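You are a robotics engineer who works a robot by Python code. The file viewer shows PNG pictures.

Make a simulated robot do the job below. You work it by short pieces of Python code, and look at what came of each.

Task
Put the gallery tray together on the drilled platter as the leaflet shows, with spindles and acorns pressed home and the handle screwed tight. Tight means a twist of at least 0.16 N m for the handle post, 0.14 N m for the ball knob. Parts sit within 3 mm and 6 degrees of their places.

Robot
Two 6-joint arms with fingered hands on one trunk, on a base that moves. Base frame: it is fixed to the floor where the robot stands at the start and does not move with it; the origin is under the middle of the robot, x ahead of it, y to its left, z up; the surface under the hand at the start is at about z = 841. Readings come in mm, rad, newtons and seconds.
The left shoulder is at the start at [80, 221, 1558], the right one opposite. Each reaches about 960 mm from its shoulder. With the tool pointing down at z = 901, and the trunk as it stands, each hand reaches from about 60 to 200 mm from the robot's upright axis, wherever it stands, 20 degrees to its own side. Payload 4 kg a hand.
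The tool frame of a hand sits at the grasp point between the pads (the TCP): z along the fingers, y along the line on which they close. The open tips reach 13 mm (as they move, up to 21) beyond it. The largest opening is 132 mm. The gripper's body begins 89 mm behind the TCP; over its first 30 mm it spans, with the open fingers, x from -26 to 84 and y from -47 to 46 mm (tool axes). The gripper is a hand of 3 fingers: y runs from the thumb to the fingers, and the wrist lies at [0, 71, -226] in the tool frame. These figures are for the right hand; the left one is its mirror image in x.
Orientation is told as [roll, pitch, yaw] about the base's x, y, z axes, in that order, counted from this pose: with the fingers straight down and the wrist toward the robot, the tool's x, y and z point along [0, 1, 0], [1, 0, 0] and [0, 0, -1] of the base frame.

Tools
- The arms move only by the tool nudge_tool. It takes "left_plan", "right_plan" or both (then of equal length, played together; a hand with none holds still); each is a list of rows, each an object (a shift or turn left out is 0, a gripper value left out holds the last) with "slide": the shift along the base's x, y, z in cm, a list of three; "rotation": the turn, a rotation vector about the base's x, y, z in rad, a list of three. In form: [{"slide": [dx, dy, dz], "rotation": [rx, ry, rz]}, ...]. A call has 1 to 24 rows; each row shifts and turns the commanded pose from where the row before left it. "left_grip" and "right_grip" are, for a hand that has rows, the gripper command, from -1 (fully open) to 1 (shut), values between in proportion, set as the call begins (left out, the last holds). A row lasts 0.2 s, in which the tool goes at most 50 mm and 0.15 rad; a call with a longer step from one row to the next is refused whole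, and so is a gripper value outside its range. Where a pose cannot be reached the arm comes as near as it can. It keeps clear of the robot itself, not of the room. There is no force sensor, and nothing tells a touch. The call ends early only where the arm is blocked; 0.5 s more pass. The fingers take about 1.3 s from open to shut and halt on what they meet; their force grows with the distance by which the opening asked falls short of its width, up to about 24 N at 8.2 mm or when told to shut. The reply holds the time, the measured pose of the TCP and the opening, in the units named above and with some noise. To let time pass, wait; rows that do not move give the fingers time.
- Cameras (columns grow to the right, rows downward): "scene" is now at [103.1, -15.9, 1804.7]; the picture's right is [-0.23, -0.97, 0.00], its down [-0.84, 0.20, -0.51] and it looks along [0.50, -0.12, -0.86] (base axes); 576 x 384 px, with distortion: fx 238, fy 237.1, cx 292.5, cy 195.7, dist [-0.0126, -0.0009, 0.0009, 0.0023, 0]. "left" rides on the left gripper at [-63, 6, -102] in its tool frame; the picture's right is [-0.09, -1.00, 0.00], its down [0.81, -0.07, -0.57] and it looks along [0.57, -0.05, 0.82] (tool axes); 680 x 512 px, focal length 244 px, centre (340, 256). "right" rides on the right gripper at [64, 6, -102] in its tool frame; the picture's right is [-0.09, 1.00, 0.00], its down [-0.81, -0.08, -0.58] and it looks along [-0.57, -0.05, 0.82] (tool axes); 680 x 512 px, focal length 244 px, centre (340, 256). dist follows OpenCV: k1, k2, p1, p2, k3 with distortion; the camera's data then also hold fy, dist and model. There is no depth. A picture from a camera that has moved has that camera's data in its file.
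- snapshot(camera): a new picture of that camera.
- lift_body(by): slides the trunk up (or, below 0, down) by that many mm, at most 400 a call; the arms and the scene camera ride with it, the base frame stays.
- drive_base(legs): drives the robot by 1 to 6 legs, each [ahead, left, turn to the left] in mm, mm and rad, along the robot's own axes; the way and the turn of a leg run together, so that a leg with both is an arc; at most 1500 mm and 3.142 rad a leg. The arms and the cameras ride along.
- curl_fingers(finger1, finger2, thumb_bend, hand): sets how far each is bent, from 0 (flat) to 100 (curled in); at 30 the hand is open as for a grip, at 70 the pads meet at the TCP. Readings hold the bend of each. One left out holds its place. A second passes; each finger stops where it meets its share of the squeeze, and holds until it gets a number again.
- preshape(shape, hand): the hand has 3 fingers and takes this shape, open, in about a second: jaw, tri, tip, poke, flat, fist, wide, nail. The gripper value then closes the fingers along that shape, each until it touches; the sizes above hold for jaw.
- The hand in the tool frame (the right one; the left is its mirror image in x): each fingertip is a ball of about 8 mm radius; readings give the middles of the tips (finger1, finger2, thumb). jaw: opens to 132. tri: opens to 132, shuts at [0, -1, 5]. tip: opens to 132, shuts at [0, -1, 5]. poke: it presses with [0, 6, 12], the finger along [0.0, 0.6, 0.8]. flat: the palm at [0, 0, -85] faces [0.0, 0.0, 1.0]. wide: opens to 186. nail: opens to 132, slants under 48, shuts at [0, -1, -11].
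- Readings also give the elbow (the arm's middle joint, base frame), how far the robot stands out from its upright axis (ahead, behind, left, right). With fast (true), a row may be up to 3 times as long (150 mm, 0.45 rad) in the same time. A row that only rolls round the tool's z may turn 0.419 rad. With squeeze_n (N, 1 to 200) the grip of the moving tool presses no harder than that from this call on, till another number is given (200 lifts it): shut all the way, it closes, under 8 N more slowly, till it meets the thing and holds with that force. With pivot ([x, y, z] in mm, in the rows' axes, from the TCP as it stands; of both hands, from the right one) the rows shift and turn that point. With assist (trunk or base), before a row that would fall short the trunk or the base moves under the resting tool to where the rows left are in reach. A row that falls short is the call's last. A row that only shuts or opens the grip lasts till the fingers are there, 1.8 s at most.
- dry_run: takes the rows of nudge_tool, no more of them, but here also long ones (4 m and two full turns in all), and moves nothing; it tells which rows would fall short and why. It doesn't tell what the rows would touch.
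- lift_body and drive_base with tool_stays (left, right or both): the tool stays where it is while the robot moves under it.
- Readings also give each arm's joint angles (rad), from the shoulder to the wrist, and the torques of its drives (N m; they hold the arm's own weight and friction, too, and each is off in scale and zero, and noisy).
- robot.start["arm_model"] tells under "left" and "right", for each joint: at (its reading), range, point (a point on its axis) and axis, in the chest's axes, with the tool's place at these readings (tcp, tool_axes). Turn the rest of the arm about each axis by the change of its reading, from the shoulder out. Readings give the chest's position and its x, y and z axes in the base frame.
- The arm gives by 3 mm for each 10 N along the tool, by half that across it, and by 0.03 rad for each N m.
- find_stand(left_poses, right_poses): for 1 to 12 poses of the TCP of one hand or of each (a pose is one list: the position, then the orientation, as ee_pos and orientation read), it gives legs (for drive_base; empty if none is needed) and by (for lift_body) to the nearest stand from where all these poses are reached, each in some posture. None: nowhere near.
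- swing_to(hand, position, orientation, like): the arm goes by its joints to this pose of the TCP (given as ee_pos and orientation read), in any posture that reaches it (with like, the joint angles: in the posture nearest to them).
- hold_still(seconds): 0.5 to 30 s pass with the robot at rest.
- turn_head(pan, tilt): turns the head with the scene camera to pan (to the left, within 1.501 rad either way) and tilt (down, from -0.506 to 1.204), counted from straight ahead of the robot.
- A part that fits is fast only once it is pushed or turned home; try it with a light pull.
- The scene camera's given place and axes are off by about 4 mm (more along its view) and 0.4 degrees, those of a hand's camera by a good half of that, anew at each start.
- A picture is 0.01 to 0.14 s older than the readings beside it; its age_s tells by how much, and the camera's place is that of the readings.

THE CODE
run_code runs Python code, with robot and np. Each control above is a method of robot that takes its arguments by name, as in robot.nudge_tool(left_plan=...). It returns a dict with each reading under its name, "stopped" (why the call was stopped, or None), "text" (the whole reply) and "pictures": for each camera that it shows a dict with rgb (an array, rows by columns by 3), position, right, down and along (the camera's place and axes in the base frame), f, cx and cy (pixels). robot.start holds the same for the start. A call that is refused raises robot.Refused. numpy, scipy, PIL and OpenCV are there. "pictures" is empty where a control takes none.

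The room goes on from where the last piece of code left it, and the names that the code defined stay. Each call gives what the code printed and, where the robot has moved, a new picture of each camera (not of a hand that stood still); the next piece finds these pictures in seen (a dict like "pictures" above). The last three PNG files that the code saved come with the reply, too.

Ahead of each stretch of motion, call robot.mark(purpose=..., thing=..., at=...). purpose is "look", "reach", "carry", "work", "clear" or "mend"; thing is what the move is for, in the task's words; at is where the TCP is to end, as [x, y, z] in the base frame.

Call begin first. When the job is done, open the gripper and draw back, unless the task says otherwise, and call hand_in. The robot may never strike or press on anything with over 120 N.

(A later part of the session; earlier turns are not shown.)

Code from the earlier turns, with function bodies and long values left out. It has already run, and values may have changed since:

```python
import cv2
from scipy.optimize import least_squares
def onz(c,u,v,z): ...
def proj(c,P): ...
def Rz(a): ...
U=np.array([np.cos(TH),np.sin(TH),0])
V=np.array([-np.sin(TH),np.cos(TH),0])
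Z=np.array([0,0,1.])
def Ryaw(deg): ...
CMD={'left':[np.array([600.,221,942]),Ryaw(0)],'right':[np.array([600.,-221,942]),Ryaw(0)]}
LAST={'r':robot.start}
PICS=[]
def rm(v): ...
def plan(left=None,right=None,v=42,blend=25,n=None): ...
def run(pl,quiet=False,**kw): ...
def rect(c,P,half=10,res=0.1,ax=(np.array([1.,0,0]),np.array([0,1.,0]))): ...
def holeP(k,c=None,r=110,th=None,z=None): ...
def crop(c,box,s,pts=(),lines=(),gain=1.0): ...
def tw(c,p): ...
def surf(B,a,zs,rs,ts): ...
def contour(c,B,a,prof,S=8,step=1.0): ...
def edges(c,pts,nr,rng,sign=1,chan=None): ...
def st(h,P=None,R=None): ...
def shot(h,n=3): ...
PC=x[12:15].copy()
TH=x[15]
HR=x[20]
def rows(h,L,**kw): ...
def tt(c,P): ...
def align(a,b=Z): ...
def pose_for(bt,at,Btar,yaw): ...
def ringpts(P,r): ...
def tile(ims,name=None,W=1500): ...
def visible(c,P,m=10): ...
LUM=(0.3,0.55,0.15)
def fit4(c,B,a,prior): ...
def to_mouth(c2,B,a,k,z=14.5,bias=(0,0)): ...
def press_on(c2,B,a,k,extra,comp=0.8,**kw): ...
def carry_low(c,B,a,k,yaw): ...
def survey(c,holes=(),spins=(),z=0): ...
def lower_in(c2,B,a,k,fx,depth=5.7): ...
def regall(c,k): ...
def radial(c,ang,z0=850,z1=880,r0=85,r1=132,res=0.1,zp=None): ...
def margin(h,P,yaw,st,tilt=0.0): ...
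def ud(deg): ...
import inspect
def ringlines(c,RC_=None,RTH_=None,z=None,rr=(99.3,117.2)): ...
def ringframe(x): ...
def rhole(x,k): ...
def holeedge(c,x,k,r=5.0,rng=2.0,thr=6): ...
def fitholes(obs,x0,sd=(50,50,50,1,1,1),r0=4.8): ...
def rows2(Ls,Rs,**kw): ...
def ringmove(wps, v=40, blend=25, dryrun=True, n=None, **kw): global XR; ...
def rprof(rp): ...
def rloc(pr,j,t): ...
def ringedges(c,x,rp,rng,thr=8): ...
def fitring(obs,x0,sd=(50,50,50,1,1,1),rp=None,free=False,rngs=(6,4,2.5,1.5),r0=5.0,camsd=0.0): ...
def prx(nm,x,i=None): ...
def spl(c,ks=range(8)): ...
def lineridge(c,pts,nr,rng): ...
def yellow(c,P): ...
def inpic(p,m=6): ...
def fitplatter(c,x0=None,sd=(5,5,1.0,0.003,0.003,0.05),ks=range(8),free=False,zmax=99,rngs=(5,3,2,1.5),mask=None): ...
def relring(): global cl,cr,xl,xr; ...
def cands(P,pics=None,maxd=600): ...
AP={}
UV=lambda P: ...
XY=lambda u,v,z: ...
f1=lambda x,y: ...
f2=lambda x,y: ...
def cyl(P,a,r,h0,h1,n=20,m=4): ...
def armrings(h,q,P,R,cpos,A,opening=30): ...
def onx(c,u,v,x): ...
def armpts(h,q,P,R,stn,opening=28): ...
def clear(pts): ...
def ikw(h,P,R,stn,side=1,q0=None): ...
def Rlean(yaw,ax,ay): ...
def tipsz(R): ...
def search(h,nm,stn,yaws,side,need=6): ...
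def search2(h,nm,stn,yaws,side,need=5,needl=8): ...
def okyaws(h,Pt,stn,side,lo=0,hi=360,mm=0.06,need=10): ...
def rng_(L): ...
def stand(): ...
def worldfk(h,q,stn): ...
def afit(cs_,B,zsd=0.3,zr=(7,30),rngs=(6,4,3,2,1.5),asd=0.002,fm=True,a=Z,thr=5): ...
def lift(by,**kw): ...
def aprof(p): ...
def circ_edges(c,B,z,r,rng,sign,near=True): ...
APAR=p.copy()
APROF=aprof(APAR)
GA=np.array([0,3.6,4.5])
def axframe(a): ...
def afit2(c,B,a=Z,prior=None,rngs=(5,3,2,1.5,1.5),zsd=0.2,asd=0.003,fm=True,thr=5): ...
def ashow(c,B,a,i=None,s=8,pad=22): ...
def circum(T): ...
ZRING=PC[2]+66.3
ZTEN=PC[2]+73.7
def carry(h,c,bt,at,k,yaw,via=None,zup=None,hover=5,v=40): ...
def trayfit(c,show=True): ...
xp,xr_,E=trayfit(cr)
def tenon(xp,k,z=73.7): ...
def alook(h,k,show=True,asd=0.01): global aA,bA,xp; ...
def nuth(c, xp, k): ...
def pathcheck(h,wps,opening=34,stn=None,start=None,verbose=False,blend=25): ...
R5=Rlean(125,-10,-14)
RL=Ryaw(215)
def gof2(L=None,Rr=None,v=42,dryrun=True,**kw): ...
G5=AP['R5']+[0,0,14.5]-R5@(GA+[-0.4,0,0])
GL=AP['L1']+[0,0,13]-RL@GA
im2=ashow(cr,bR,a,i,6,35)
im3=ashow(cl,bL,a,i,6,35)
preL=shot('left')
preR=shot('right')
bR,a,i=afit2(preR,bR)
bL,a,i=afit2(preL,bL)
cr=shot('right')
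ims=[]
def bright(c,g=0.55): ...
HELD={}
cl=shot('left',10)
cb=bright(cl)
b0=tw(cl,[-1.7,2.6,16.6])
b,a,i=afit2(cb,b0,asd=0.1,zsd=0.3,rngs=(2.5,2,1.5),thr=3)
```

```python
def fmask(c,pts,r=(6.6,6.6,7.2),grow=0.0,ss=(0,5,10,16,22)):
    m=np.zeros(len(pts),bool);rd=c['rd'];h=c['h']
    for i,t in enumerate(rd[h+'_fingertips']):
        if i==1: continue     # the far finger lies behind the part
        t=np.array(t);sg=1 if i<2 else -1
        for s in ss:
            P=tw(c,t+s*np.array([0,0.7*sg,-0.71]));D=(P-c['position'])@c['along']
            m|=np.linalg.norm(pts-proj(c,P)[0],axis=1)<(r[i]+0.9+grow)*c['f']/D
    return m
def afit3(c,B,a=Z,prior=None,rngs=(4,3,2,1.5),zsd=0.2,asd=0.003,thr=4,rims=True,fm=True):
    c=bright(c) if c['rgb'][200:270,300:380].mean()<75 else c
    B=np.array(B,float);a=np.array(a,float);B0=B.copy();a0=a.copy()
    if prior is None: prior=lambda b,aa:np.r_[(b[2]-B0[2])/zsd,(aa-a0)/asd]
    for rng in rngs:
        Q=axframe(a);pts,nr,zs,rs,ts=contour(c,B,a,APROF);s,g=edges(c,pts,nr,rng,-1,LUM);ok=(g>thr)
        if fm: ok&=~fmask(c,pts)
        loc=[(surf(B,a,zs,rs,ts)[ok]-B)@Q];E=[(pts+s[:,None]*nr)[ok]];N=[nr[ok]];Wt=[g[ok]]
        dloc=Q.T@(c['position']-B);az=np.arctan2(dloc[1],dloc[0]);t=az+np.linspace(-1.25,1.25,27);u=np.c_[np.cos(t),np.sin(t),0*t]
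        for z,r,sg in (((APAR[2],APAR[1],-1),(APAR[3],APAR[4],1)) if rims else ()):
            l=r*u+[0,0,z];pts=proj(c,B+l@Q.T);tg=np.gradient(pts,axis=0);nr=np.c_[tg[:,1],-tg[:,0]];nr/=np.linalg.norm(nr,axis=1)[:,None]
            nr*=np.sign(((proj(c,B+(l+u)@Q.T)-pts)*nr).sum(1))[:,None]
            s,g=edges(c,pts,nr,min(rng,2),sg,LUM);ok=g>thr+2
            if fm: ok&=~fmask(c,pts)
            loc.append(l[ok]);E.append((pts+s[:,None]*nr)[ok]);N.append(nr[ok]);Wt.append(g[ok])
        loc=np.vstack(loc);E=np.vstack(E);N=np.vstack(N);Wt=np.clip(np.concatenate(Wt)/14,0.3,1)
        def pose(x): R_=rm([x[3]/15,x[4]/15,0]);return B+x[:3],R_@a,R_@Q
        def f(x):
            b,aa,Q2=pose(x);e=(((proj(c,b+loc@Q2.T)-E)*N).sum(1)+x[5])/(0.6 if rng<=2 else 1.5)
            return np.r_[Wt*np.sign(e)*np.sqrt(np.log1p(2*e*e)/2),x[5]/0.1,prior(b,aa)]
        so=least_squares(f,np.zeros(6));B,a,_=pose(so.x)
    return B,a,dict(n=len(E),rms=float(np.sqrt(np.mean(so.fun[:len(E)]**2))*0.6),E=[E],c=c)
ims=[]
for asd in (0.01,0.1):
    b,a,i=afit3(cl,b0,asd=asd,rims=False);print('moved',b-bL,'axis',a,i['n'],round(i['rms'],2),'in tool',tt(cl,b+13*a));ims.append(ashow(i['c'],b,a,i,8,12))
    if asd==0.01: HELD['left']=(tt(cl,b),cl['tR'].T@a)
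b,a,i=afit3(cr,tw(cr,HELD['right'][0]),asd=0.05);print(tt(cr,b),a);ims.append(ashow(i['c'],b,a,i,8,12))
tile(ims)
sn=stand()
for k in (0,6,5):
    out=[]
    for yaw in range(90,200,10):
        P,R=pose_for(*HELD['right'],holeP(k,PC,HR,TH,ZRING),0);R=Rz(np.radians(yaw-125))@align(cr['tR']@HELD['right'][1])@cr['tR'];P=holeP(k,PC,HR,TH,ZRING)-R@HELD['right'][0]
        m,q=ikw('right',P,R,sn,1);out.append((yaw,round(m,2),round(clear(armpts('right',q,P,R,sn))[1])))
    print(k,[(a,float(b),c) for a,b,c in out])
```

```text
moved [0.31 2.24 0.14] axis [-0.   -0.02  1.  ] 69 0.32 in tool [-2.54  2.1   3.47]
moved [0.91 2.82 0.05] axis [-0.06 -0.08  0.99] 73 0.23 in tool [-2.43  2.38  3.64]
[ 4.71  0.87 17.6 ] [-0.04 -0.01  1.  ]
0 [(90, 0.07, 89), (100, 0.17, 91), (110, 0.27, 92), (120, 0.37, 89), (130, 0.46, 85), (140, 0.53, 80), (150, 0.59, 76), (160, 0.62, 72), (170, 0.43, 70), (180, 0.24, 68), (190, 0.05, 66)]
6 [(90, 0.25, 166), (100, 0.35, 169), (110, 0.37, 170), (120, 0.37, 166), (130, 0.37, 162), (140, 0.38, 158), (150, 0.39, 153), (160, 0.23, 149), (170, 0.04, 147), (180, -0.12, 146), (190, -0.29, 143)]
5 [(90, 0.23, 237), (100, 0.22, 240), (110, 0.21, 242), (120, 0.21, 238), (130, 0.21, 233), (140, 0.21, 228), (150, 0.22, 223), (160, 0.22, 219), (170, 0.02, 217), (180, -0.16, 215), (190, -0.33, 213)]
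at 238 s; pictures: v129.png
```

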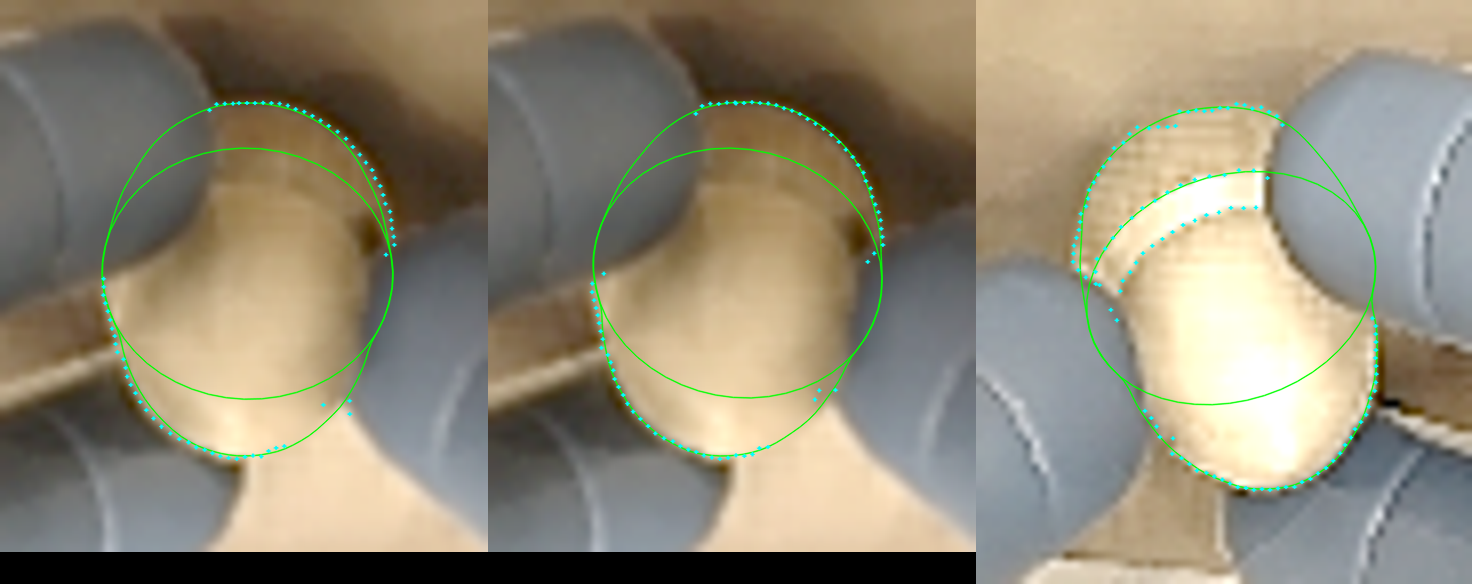

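```python
def placepose(h,c,k,dyaw,hover=7):
    bt,at=HELD[h];R=Rz(np.radians(dyaw))@align(c['tR']@at)@c['tR'];return holeP(k,PC,HR,TH,ZTEN+hover)-R@bt,R
Pr,Rr=placepose('right',cr,6,5);Pl,Rl=placepose('left',cl,1,-8)
Wr=[(cr['tp']-60*R5[:,2]+[0,0,5],R5),(XY(820,-490,975),R5),(np.r_[Pr[:2],988]+25*U-25*V,Rr),(Pr+[0,0,15],Rr),(Pr,Rr)]
Wl=[(cl['tp']+[0,0,50],RL),(XY(740,20,975),Ryaw(213)),(np.r_[Pl[:2],988]+20*V,Rl),(Pl+[0,0,15],Rl),(Pl,Rl)]
o1=pathcheck('right',Wr,15);o2=pathcheck('left',Wl,15)
if min(o1[:,1].min(),o1[:,2].min(),o2[:,2].min())>8:
    robot.mark(purpose='carry',thing='acorn',at=[float(x) for x in Pr-[0,0,14.4]])
    gof2((cl,Wl),(cr,Wr),v=38);st('left');st('right')
def hlook(h,k,show=True,asd=0.03,zsd=0.3,rims=True,n=3):
    global xp
    c=shot(h,n);bt,at=HELD[h];b,a,i=afit3(c,tw(c,bt),c['tR']@at,asd=asd,zsd=zsd,rngs=(3,2,1.5),rims=rims)
    xp,xr_,E=trayfit(c);S=tenon(xp,k,66.3);tq=LAST['r'][h+'_joint torques']
    print(h,'shift in hand',tt(c,b)-bt,'axis',a[:2],i['n'],round(i['rms'],2),'| base - seat',b-S,'| by grip',tw(c,bt)-S,'| j2,j4',tq[1],tq[3])
    IM.append(ashow(i['c'],b,a,i,7,18));c['xp']=xp;c['b']=b;c['a']=a;c['E']=E
    return c,b-S
IM=[]
cr,dr=hlook('right',6);cl,dl=hlook('left',1)
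tile(IM+[crop(cr,(230,0,680,400),1.6,pts=cr['E']),crop(cl,(0,0,680,400),1.1,pts=cl['E'],gain=1.3)])
```

```text
margin 0.31 wall 10 leaflet 13 over ring 17 | at end [  0.3 324.5 172.9  16.7]
margin 0.41 wall 106 leaflet 20 over ring 18 | at end [  0.5 254.1 123.1  18.4]
t=242.2 left [675.2 -60.5 957.8] aim-off [ 1.33 -0.29 -0.12] w=7.6 tips [[-12.2, 12.6, 5.3], [11.6, 7.7, 5.2], [0.2, -12.0, 2.5]]
t=242.2 right [ 667.5 -260.1  961.1] aim-off [-0.32 -1.37 -0.42] w=6.0 tips [[11.5, 11.5, 4.8], [-12.7, 8.1, 4.9], [-0.3, -12.2, 3.7]]
platter [0.35 0.7  0.69] tilt [2.1 2.1] turn 0.04
   n [48, 40, 100, 140, 82, 57] sd [0.07 0.15 0.22] ring-platter [-0.34  0.16 -0.05]
right shift in hand [-0.28 -0.12  0.18] axis [-0.04 -0.04] 105 0.31 | base - seat [-0.38  0.88 15.55] | by grip [-0.69  0.75 15.67] | j2,j4 4.53 5.8
platter [ 1.06 -2.16  0.02] tilt [-1.   0.1] turn 0.08
   n [18, 41, 35, 24, 31, 113, 71, 85] sd [0.11 0.17 0.27] ring-platter [-0.36  0.51 -0.26]
left shift in hand [-2.   -0.52 -0.28] axis [-0.03 -0.09] 80 0.34 | base - seat [-1.29  2.54 14.48] | by grip [-0.85  0.52 14.23] | j2,j4 11.56 9.09
at 242 s; pictures: scene, right, left, v130.png
```

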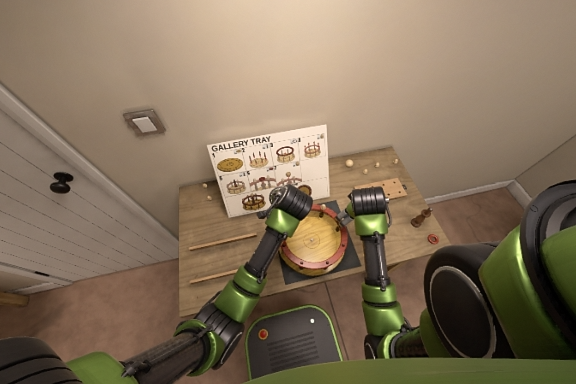

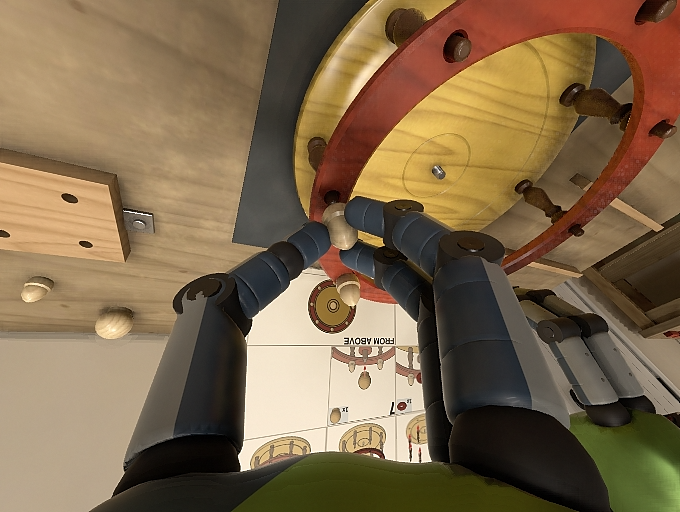

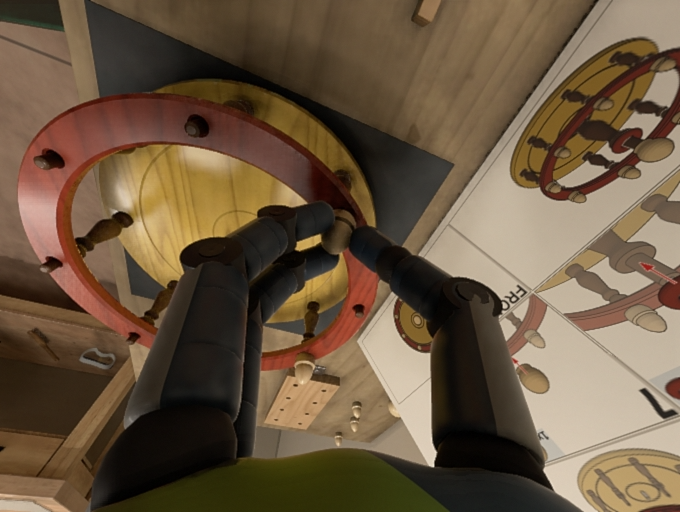

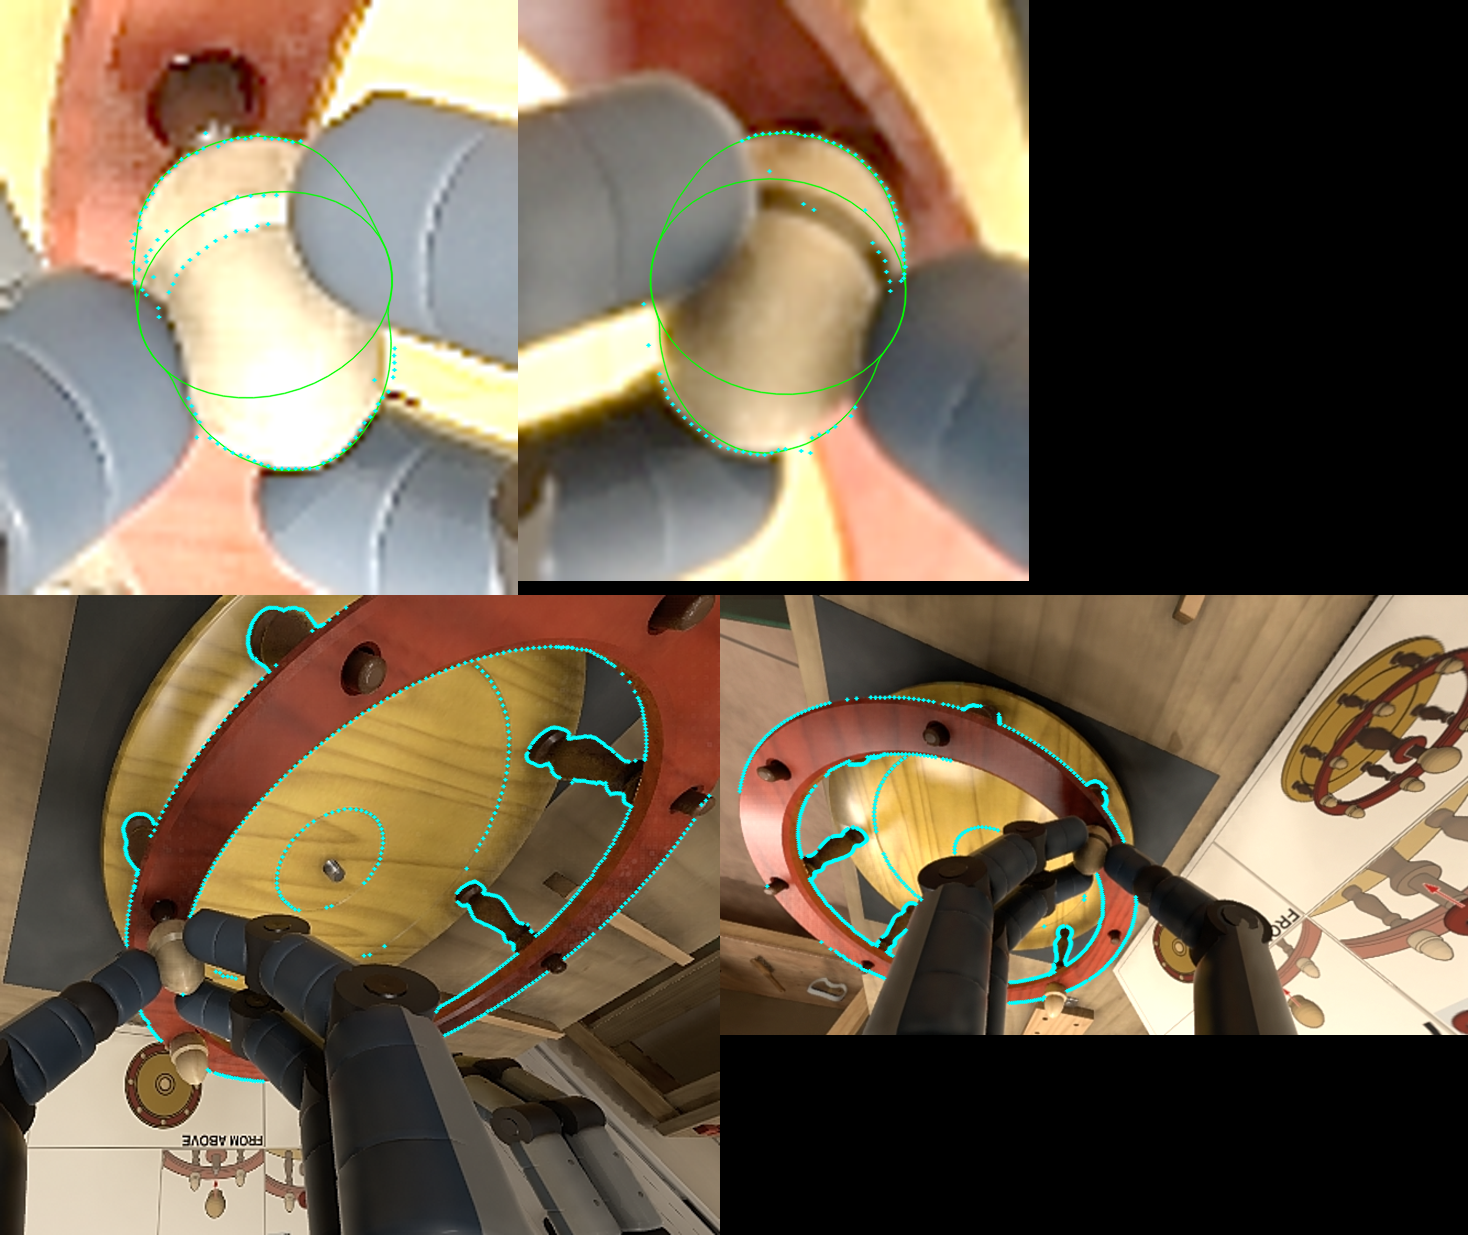

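```python
src=inspect.getsource(afit3).replace("rims=True,fm=True):","rims=1,fm=True):").replace("s,g=edges(c,pts,nr,min(rng,2),sg,LUM)","s,g=edges(c,pts,nr,min(rng,2.5),sg*rims,LUM)").replace("c['rgb'][200:270,300:380].mean()<75","c['h']=='left'")
exec(src)
ims=[]
bt,at=HELD['left']
for asd,rims in ((0.1,-1),(0.3,-1),(0.3,0)):
    # the nut's middle (13 mm up) stays at its height in the hand
    z13=(tw(cl,bt)+13*Z)[2]
    b,a,i=afit3(cl,cl['b'],cl['a'],prior=lambda b,a:np.r_[((b+13*a)[2]-z13)/0.5,a[:2]/asd],rngs=(3,2.5,2,1.5,1.5),rims=rims)
    print(asd,rims,'mid in tool',tt(cl,b+13*a),'base',tt(cl,b),'axis',a,'tool axis',cl['tR'].T@a,i['n'],round(i['rms'],2));ims.append(ashow(i['c'],b,a,i,9,10))
print(circum(cl['rd']['left_fingertips']))
tile(ims)
```

```text
0.1 -1 mid in tool [-3.42  2.92  3.49] base [-4.93  1.09 16.27] axis [-0.07 -0.15  0.99] tool axis [ 0.12  0.14 -0.98] 106 0.27
0.3 -1 mid in tool [-3.4   2.92  3.52] base [-4.93  1.05 16.29] axis [-0.07 -0.15  0.99] tool axis [ 0.12  0.14 -0.98] 109 0.26
0.3 0 mid in tool [-3.57  2.9   3.32] base [-4.97  1.1  16.11] axis [-0.07 -0.14  0.99] tool axis [ 0.11  0.14 -0.98] 71 0.23
[-1.83  2.7  14.34]
at 242 s; pictures: v131.png
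```

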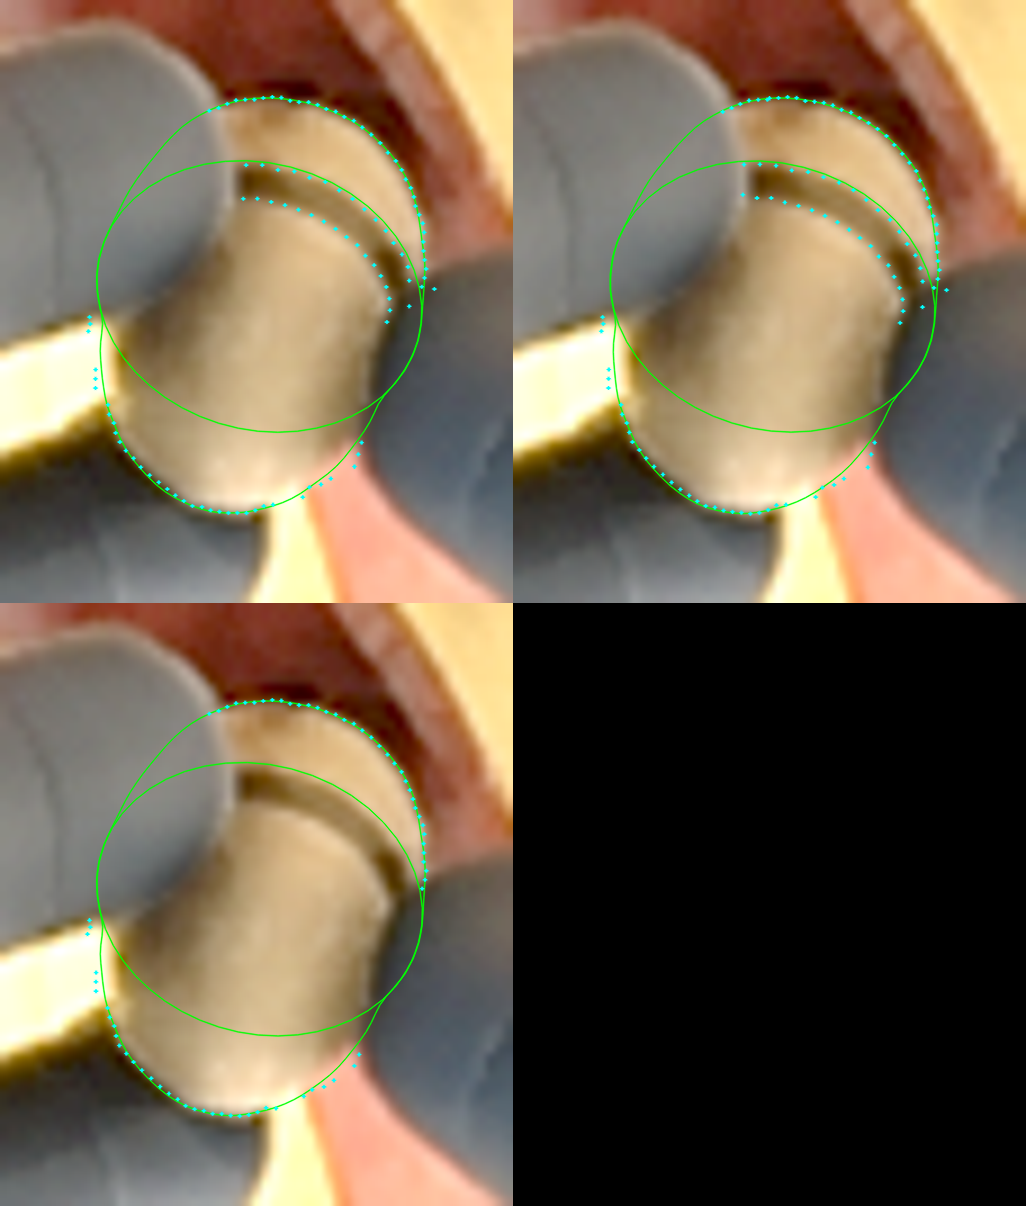

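```python
b,a,i=afit3(cl,cl['b'],cl['a'],prior=lambda b,a:np.r_[(tt(cl,b+13*a)[2]-4.8)/0.3,a[:2]/0.1],rngs=(3,2.5,2,1.5,1.5),rims=-1)
HELD['left']=(tt(cl,b),cl['tR'].T@a);print(HELD['left'],tt(cl,b+13*a))
HELD['right']=(tt(cr,cr['b']),HELD['right'][1])
def seatpose(h,c,k,z,upright=True):
    bt,at=HELD[h];R=align(c['tR']@at)@c['tR'] if upright else c['tR'];return tenon(c['xp'],k,66.3+z)-R@bt,R
Pl,Rl=seatpose('left',cl,1,9.6);Pr,Rr=seatpose('right',cr,6,9.6,False)
print(Pl-cl['tp'],Pr-cr['tp'])
gof2((cl,[(Pl+[0,0,2],Rl),(Pl,Rl)]),(cr,[(Pr+[0,0,2],Rr),(Pr,Rr)]),v=20);st('left');st('right')
IM=[]
cr,dr=hlook('right',6);cl,dl=hlook('left',1,rims=-1)
tile(IM)
```

```text
(array([-4.43,  1.04, 17.48]), array([ 0.13,  0.14, -0.98])) [-2.72  2.88  4.72]
[ 1.99  0.49 -3.54] [ 0.4  -0.9  -5.95]
t=243.9 left [676.9 -58.4 954.9] aim-off [1.04 1.32 0.52] w=7.6 tips [[-12.2, 12.6, 5.3], [11.6, 7.7, 5.2], [0.2, -12.0, 2.5]]
t=243.9 right [ 670.2 -261.6  954.9] aim-off [ 1.98 -1.97 -0.66] w=5.9 tips [[11.5, 11.5, 4.8], [-12.7, 8.1, 4.9], [-0.3, -11.4, 4.1]]
platter [ 0.15 -0.45  0.42] tilt [1.7 2.5] turn 0.12
   n [45, 39, 111, 153, 85, 58] sd [0.06 0.14 0.22] ring-platter [-0.24  0.19 -0.03]
right shift in hand [-0.21  0.12  0.1 ] axis [-0.02 -0.03] 101 0.25 | base - seat [1.29 0.1  9.77] | by grip [ 1.2  -0.15  9.8 ] | j2,j4 2.62 5.37
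platter [ 0.25 -0.35  0.11] tilt [-1.6  1.1] turn 0.0
   n [26, 24, 51, 60, 105, 27, 84] sd [0.1  0.17 0.25] ring-platter [-0.34  0.32 -0.22]
left shift in hand [ 0.05 -0.03 -0.06] axis [-0.01  0.01] 105 0.25 | base - seat [ 0.15 -0.1  10.06] | by grip [ 0.1  -0.09  9.99] | j2,j4 11.42 8.52
at 244 s; pictures: scene, right, left, v132.png
```

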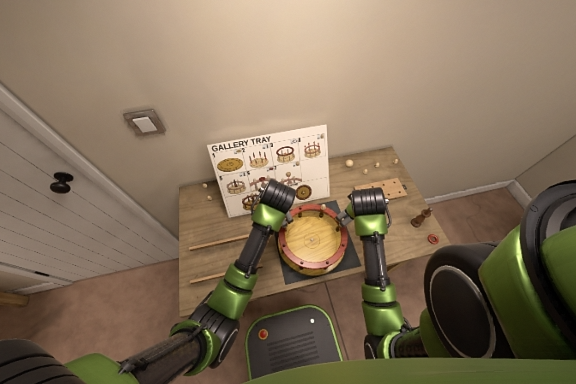

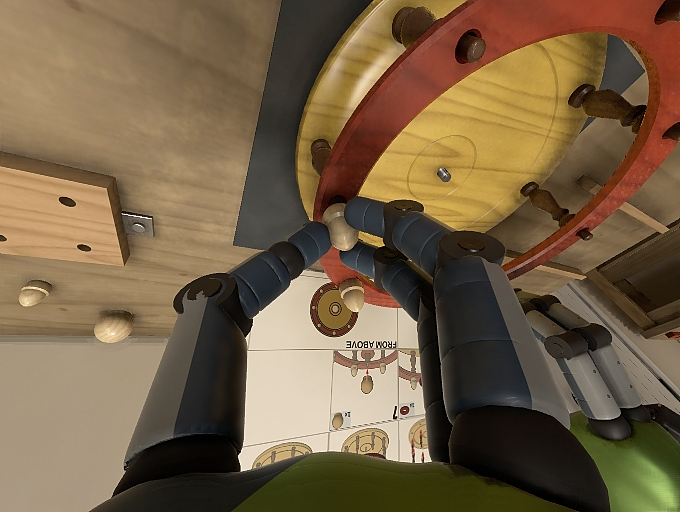

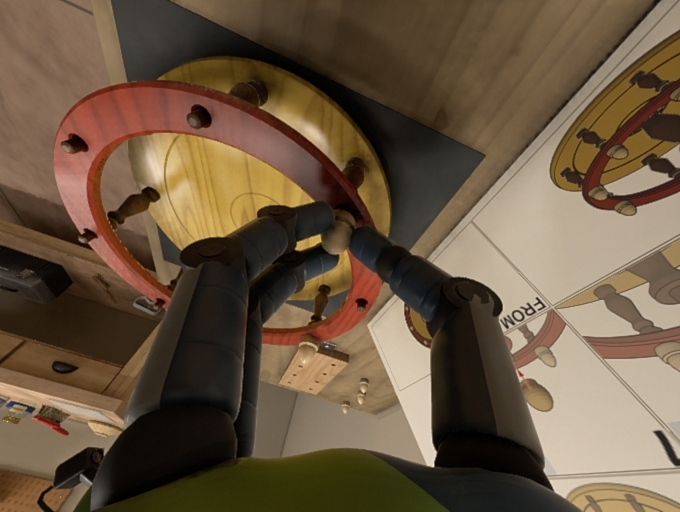

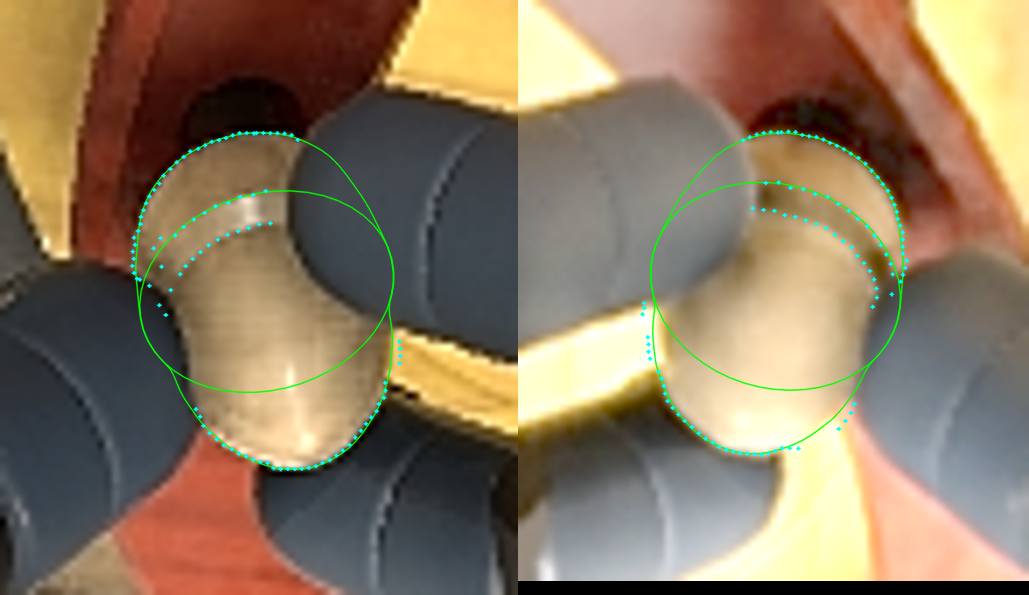

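```python
robot.mark(purpose='work',thing='acorn',at=[float(x) for x in cr['tp']-dr])
rows2([(0,0,-1.5),(0,0,-2.5),(0,0,-2.7)],[(-0.9,0,-1.2),(0,0,-2.5),(0,0,-2.7)]);st('left');st('right')
IM=[]
cr,dr=hlook('right',6);cl,dl=hlook('left',1,rims=-1)
tile(IM)
```

```text
t=244.8 left [676.8 -60.  952.6] aim-off [ 0.94 -0.28  4.92] w=8.6 tips [[-12.1, 13.7, 4.2], [11.6, 7.7, 5.2], [0.2, -12.0, 2.5]]
t=244.8 right [ 667.8 -261.9  953.2] aim-off [ 0.48 -2.27  4.04] w=8.1 tips [[11.4, 13.3, 3.6], [-11.8, 8.1, 4.3], [0.0, -11.1, 2.3]]
platter [ 0.19 -0.16 -0.3 ] tilt [1.6 1.1] turn 0.08
   n [43, 39, 106, 155, 63, 59] sd [0.07 0.16 0.24] ring-platter [-0.42  0.17 -0.05]
right shift in hand [-1.14  0.76  0.2 ] axis [-0.  0.] 104 0.29 | base - seat [0.77 0.53 8.07] | by grip [ 0.39 -0.78  7.84] | j2,j4 -1.25 2.05
platter [ 0.07 -1.66 -0.05] tilt [-2.1  1. ] turn -0.06
   n [25, 25, 56, 63, 95, 22, 85] sd [0.09 0.16 0.24] ring-platter [-0.3   0.26 -0.19]
left shift in hand [-0.2  -0.04 -0.36] axis [ 0.01 -0.09] 93 0.27 | base - seat [ 0.52 -0.04  8.22] | by grip [ 0.55 -0.31  7.91] | j2,j4 7.5 5.6
at 245 s; pictures: scene, v133.png
```

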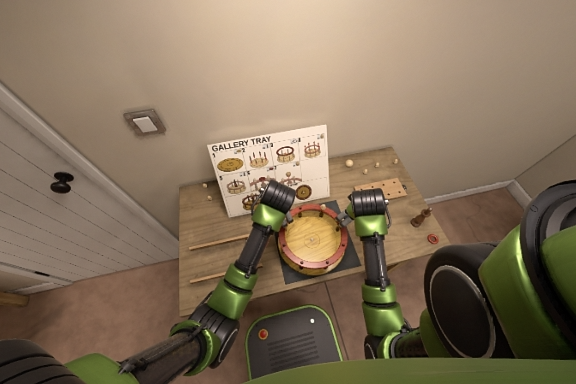

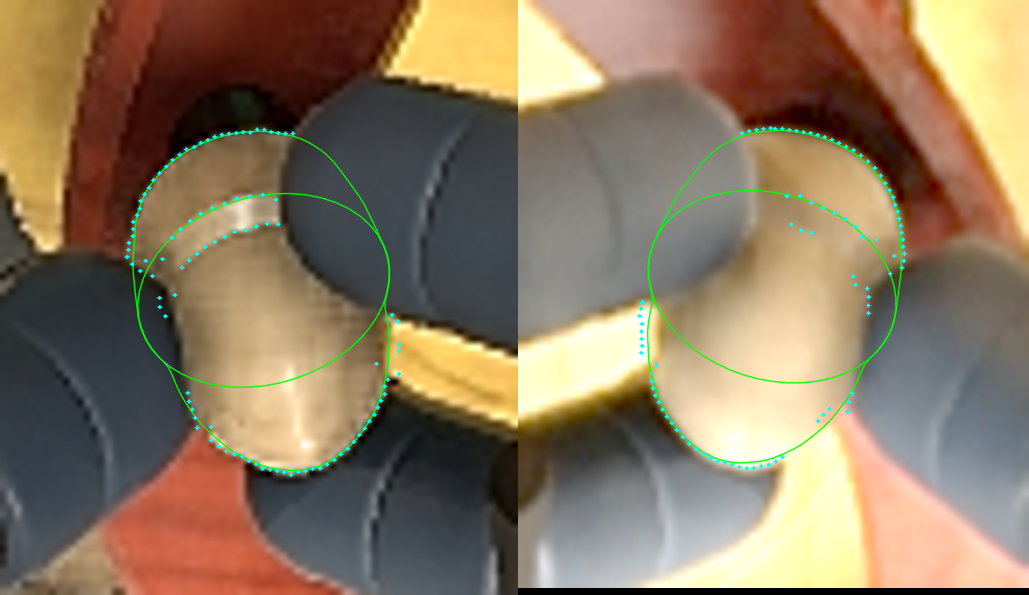

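```python
ims=[]
for c,k in ((PICS[-6],6),(PICS[-4],6),(PICS[-2],6),(PICS[-5],1),(PICS[-3],1),(PICS[-1],1)):
    x_=c['xp'];cc=bright(c,0.5) 
    L=[proj(c,ringpts(tenon(x_,k,66.3),5.1)),proj(c,ringpts(tenon(x_,k,73.7),1.9)),proj(c,c['b']+ringpts([0,0,0],8.4)@axframe(c['a']).T)]
    m=proj(c,tenon(x_,k,70))[0].astype(int);im=crop(cc,(m[0]-20,m[1]-20,m[0]+20,m[1]+20),12,lines=L);ims.append(im)
tile(ims)
ims=[]
for c in [p_ for p_ in PICS if 206<p_['rd']['time']<207 or 222<p_['rd']['time']<223]+[PICS[-6],PICS[-5]]:
    x_=c.get('xp');x_=fitplatter(c,zmax=54)[0] if x_ is None else x_
    for k in range(8):
        T_=tenon(x_,k)
        if visible(c,T_,12) and np.linalg.norm(T_-c['position'])<150 and np.linalg.norm(T_-c['tp'])>28:
            im=rect(bright(c,0.6),T_,9,0.06).copy();n=im.shape[0];cv2.circle(im,(n//2,n//2),int(1.9/0.06),(0,255,0),1);cv2.putText(im,f"{c['h']} {c['rd']['time']} k{k}",(5,18),0,0.55,(0,255,255),1);ims.append(im)
tile(ims)
```

```text
at 245 s; pictures: v134.png, v135.png
```

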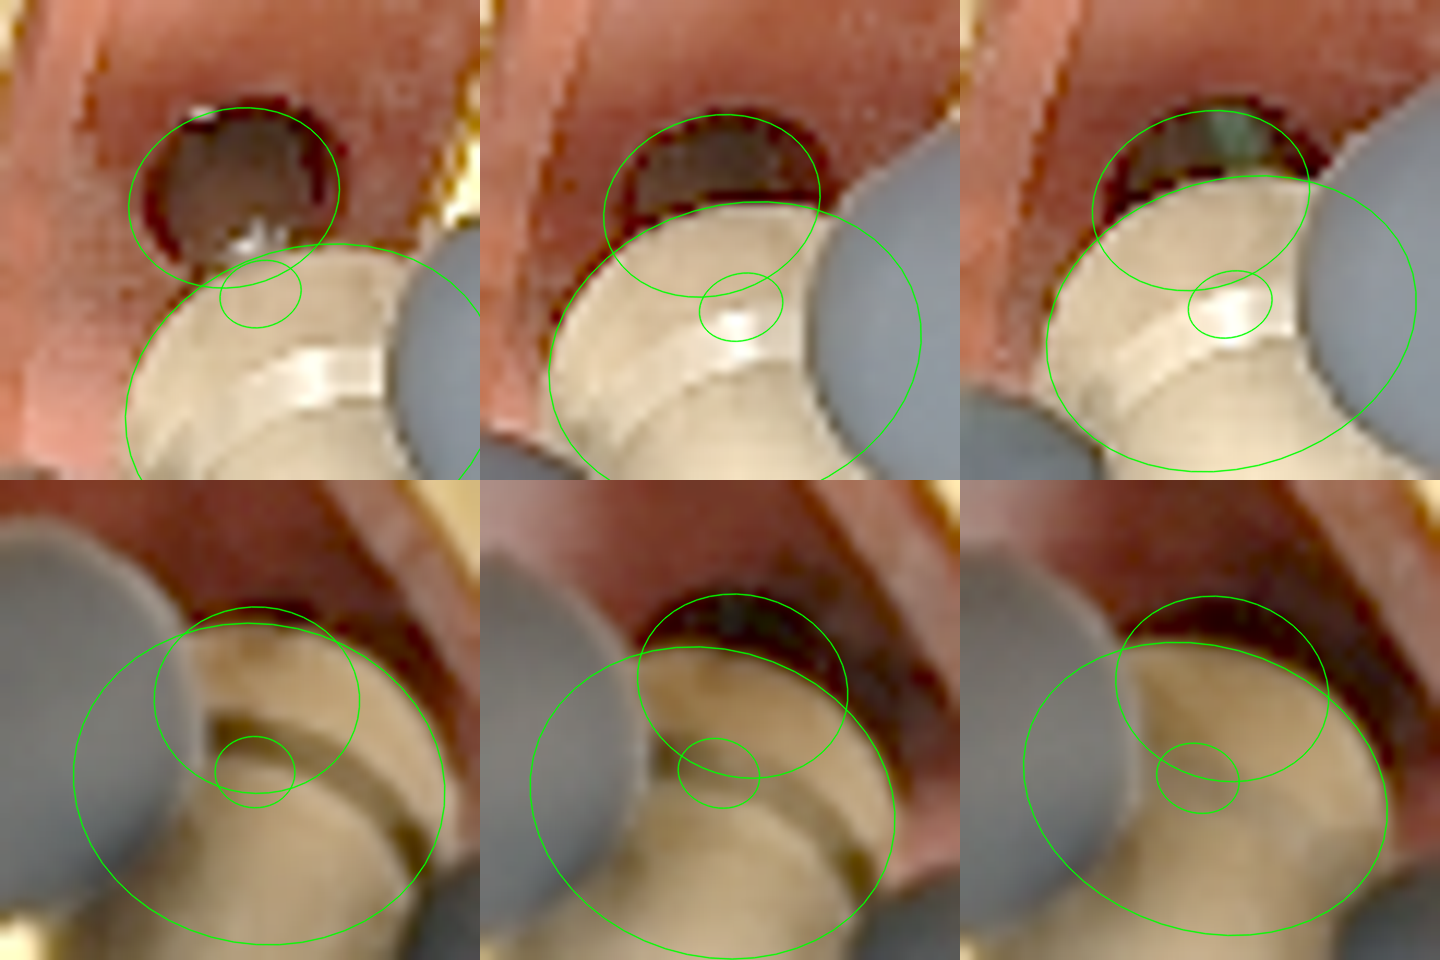

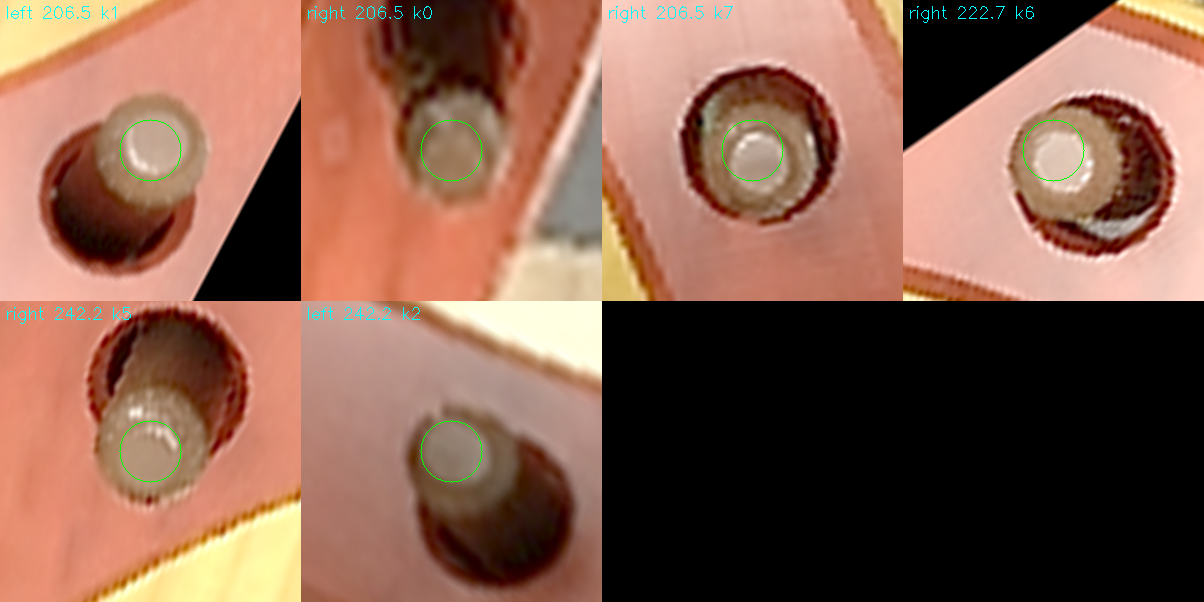

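```python
robot.mark(purpose='mend',thing='acorn',at=[float(x) for x in cr['tp']-dr])
off={}
for h,c,k in (('right',cr,6),('left',cl,1)):
    zc=tenon(c['xp'],k,66.3)[2]+7.0
    b,a,i=afit3(c,c['b'],c['a'],prior=lambda b,a:np.r_[(b[2]-zc)/0.05,a[:2]/0.1],rngs=(2.5,2,1.5,1.5),rims=1 if h=='right' else 0)
    off[h]=b-tenon(c['xp'],k,66.3);print(h,'off',off[h],'axis',a,'in tool',tt(c,b),'was',HELD[h][0]);HELD[h]=(tt(c,b),c['tR'].T@a)
rows2([(0,0,3.2),(0,0,3.2)],[(0,0,3.2),(0,0,3.2)]);st('left');st('right')
IM=[]
cr,dr=hlook('right',6,asd=0.1);cl,dl=hlook('left',1,rims=0,asd=0.1)
tile(IM)
```

```text
right off [1.27 1.12 7.01] axis [0.01 0.01 1.  ] in tool [ 3.5   1.8  19.11] was [ 5.1   1.09 17.69]
left off [ 0.59 -0.2   7.  ] axis [ 0.04 -0.17  0.98] in tool [-4.64  0.83 18.34] was [-4.43  1.04 17.48]
t=245.7 left [677.7 -60.  952.8] aim-off [ 1.84 -0.28 -1.28] w=7.6 tips [[-12.1, 13.7, 4.2], [11.6, 7.7, 5.2], [-0.6, -11.9, 4.8]]
t=245.7 right [ 666.8 -261.1  953.9] aim-off [-0.52 -1.47 -1.66] w=8.0 tips [[11.6, 12.8, 4.8], [-11.8, 8.1, 4.3], [0.0, -11.1, 2.3]]
platter [-0.69  0.83 -0.1 ] tilt [2.2 2.5] turn 0.0
   n [41, 37, 107, 156, 91, 67] sd [0.06 0.14 0.21] ring-platter [-0.36  0.12  0.04]
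right shift in hand [-0.02  0.1  -0.22] axis [-0.01 -0.03] 108 0.28 | base - seat [0.64 0.7  8.17] | by grip [0.7  0.67 7.94] | j2,j4 2.32 5.54
platter [ 0.81 -1.15 -0.22] tilt [-2.1  0.8] turn 0.03
   n [26, 25, 58, 56, 109, 21, 82] sd [0.1  0.17 0.25] ring-platter [-0.46  0.22 -0.21]
left shift in hand [-0.19  0.1  -0.07] axis [ 0.05 -0.11] 72 0.25 | base - seat [ 0.43 -0.13  8.27] | by grip [ 0.6  -0.27  8.21] | j2,j4 11.37 9.3
at 246 s; pictures: scene, v136.png
```

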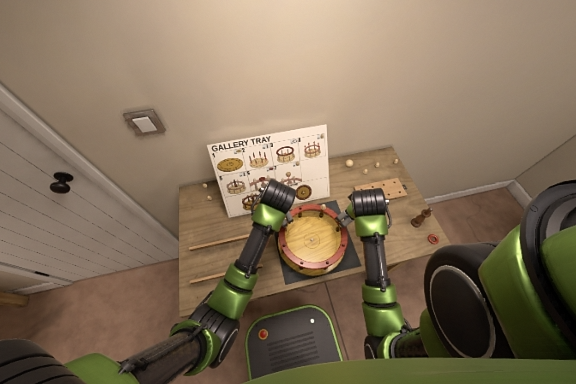

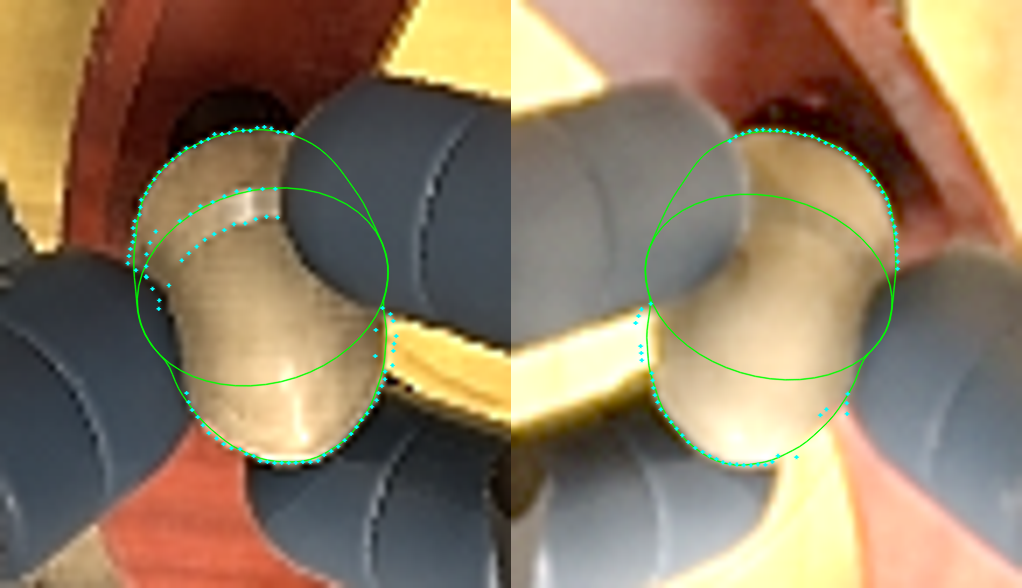

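```python
HELD['right']=(tt(cr,cr['b']),cr['tR'].T@cr['a'])
rows('right',[(-1.1,-0.9,0.3)]);st('right')
IM=[]
cr,dr=hlook('right',6,asd=0.05)
def holeview(c,k,b=None,a=None):
    x_=c['xp'];cc=bright(c,0.5);b=c['b'] if b is None else b;a=c['a'] if a is None else a
    L=[proj(c,ringpts(tenon(x_,k,66.3),5.1)),proj(c,ringpts(tenon(x_,k,73.7),1.9)),proj(c,b+ringpts([0,0,0],8.4)@axframe(a).T),proj(c,b+ringpts([0,0,0],3.6)@axframe(a).T)]
    m=proj(c,tenon(x_,k,70))[0].astype(int);return crop(cc,(m[0]-20,m[1]-20,m[0]+20,m[1]+20),12,lines=L)
tile(IM+[holeview(cr,6)])
print(proj(cr,cl['b']))
```

```text
t=246.4 right [ 666.7 -262.8  954.4] aim-off [ 0.48 -2.27 -1.46] w=7.8 tips [[11.6, 12.8, 4.8], [-11.9, 8.1, 5.8], [0.0, -11.1, 2.3]]
platter [ 0.67 -0.01  0.43] tilt [2.1 2.2] turn 0.01
   n [38, 33, 103, 148, 90, 66] sd [0.07 0.15 0.22] ring-platter [-0.33  0.06  0.1 ]
right shift in hand [ 0.3   0.02 -0.25] axis [-0.02 -0.05] 104 0.3 | base - seat [-1.07 -0.02  8.53] | by grip [-0.81  0.22  8.36] | j2,j4 4.04 6.08
[[492.02 293.82]]
at 246 s; pictures: scene, v137.png
```

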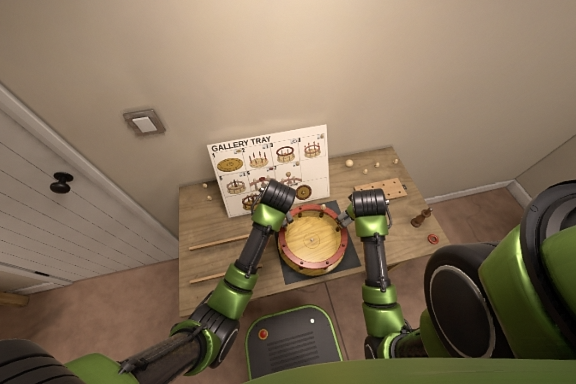

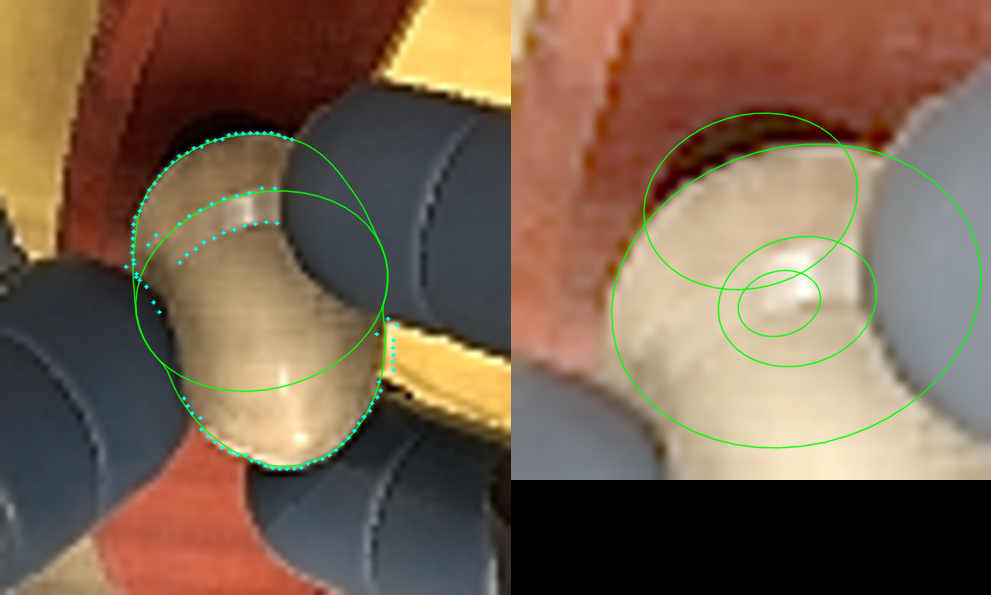

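```python
rows('right',[(0,0,-2.5),(0,0,-2.5)]);st('right')
IM=[]
cr,dr=hlook('right',6,asd=0.05)
tile(IM+[holeview(cr,6)])
```

```text
t=247.2 right [ 666.1 -262.8  949.8] aim-off [-0.12 -2.27 -1.06] w=7.9 tips [[12.4, 11.8, 5.4], [-11.9, 8.1, 5.8], [-0.6, -12.4, 2.7]]
platter [ 0.61 -0.04  1.08] tilt [1.8 1.8] turn 0.08
   n [35, 28, 105, 154, 95, 68] sd [0.06 0.14 0.22] ring-platter [-0.28  0.14  0.1 ]
right shift in hand [ 0.49 -0.65 -0.37] axis [-0.01 -0.04] 108 0.3 | base - seat [-1.07 -0.72  3.07] | by grip [-1.09  0.16  2.94] | j2,j4 4.67 5.8
at 247 s; pictures: scene, right, v138.png
```

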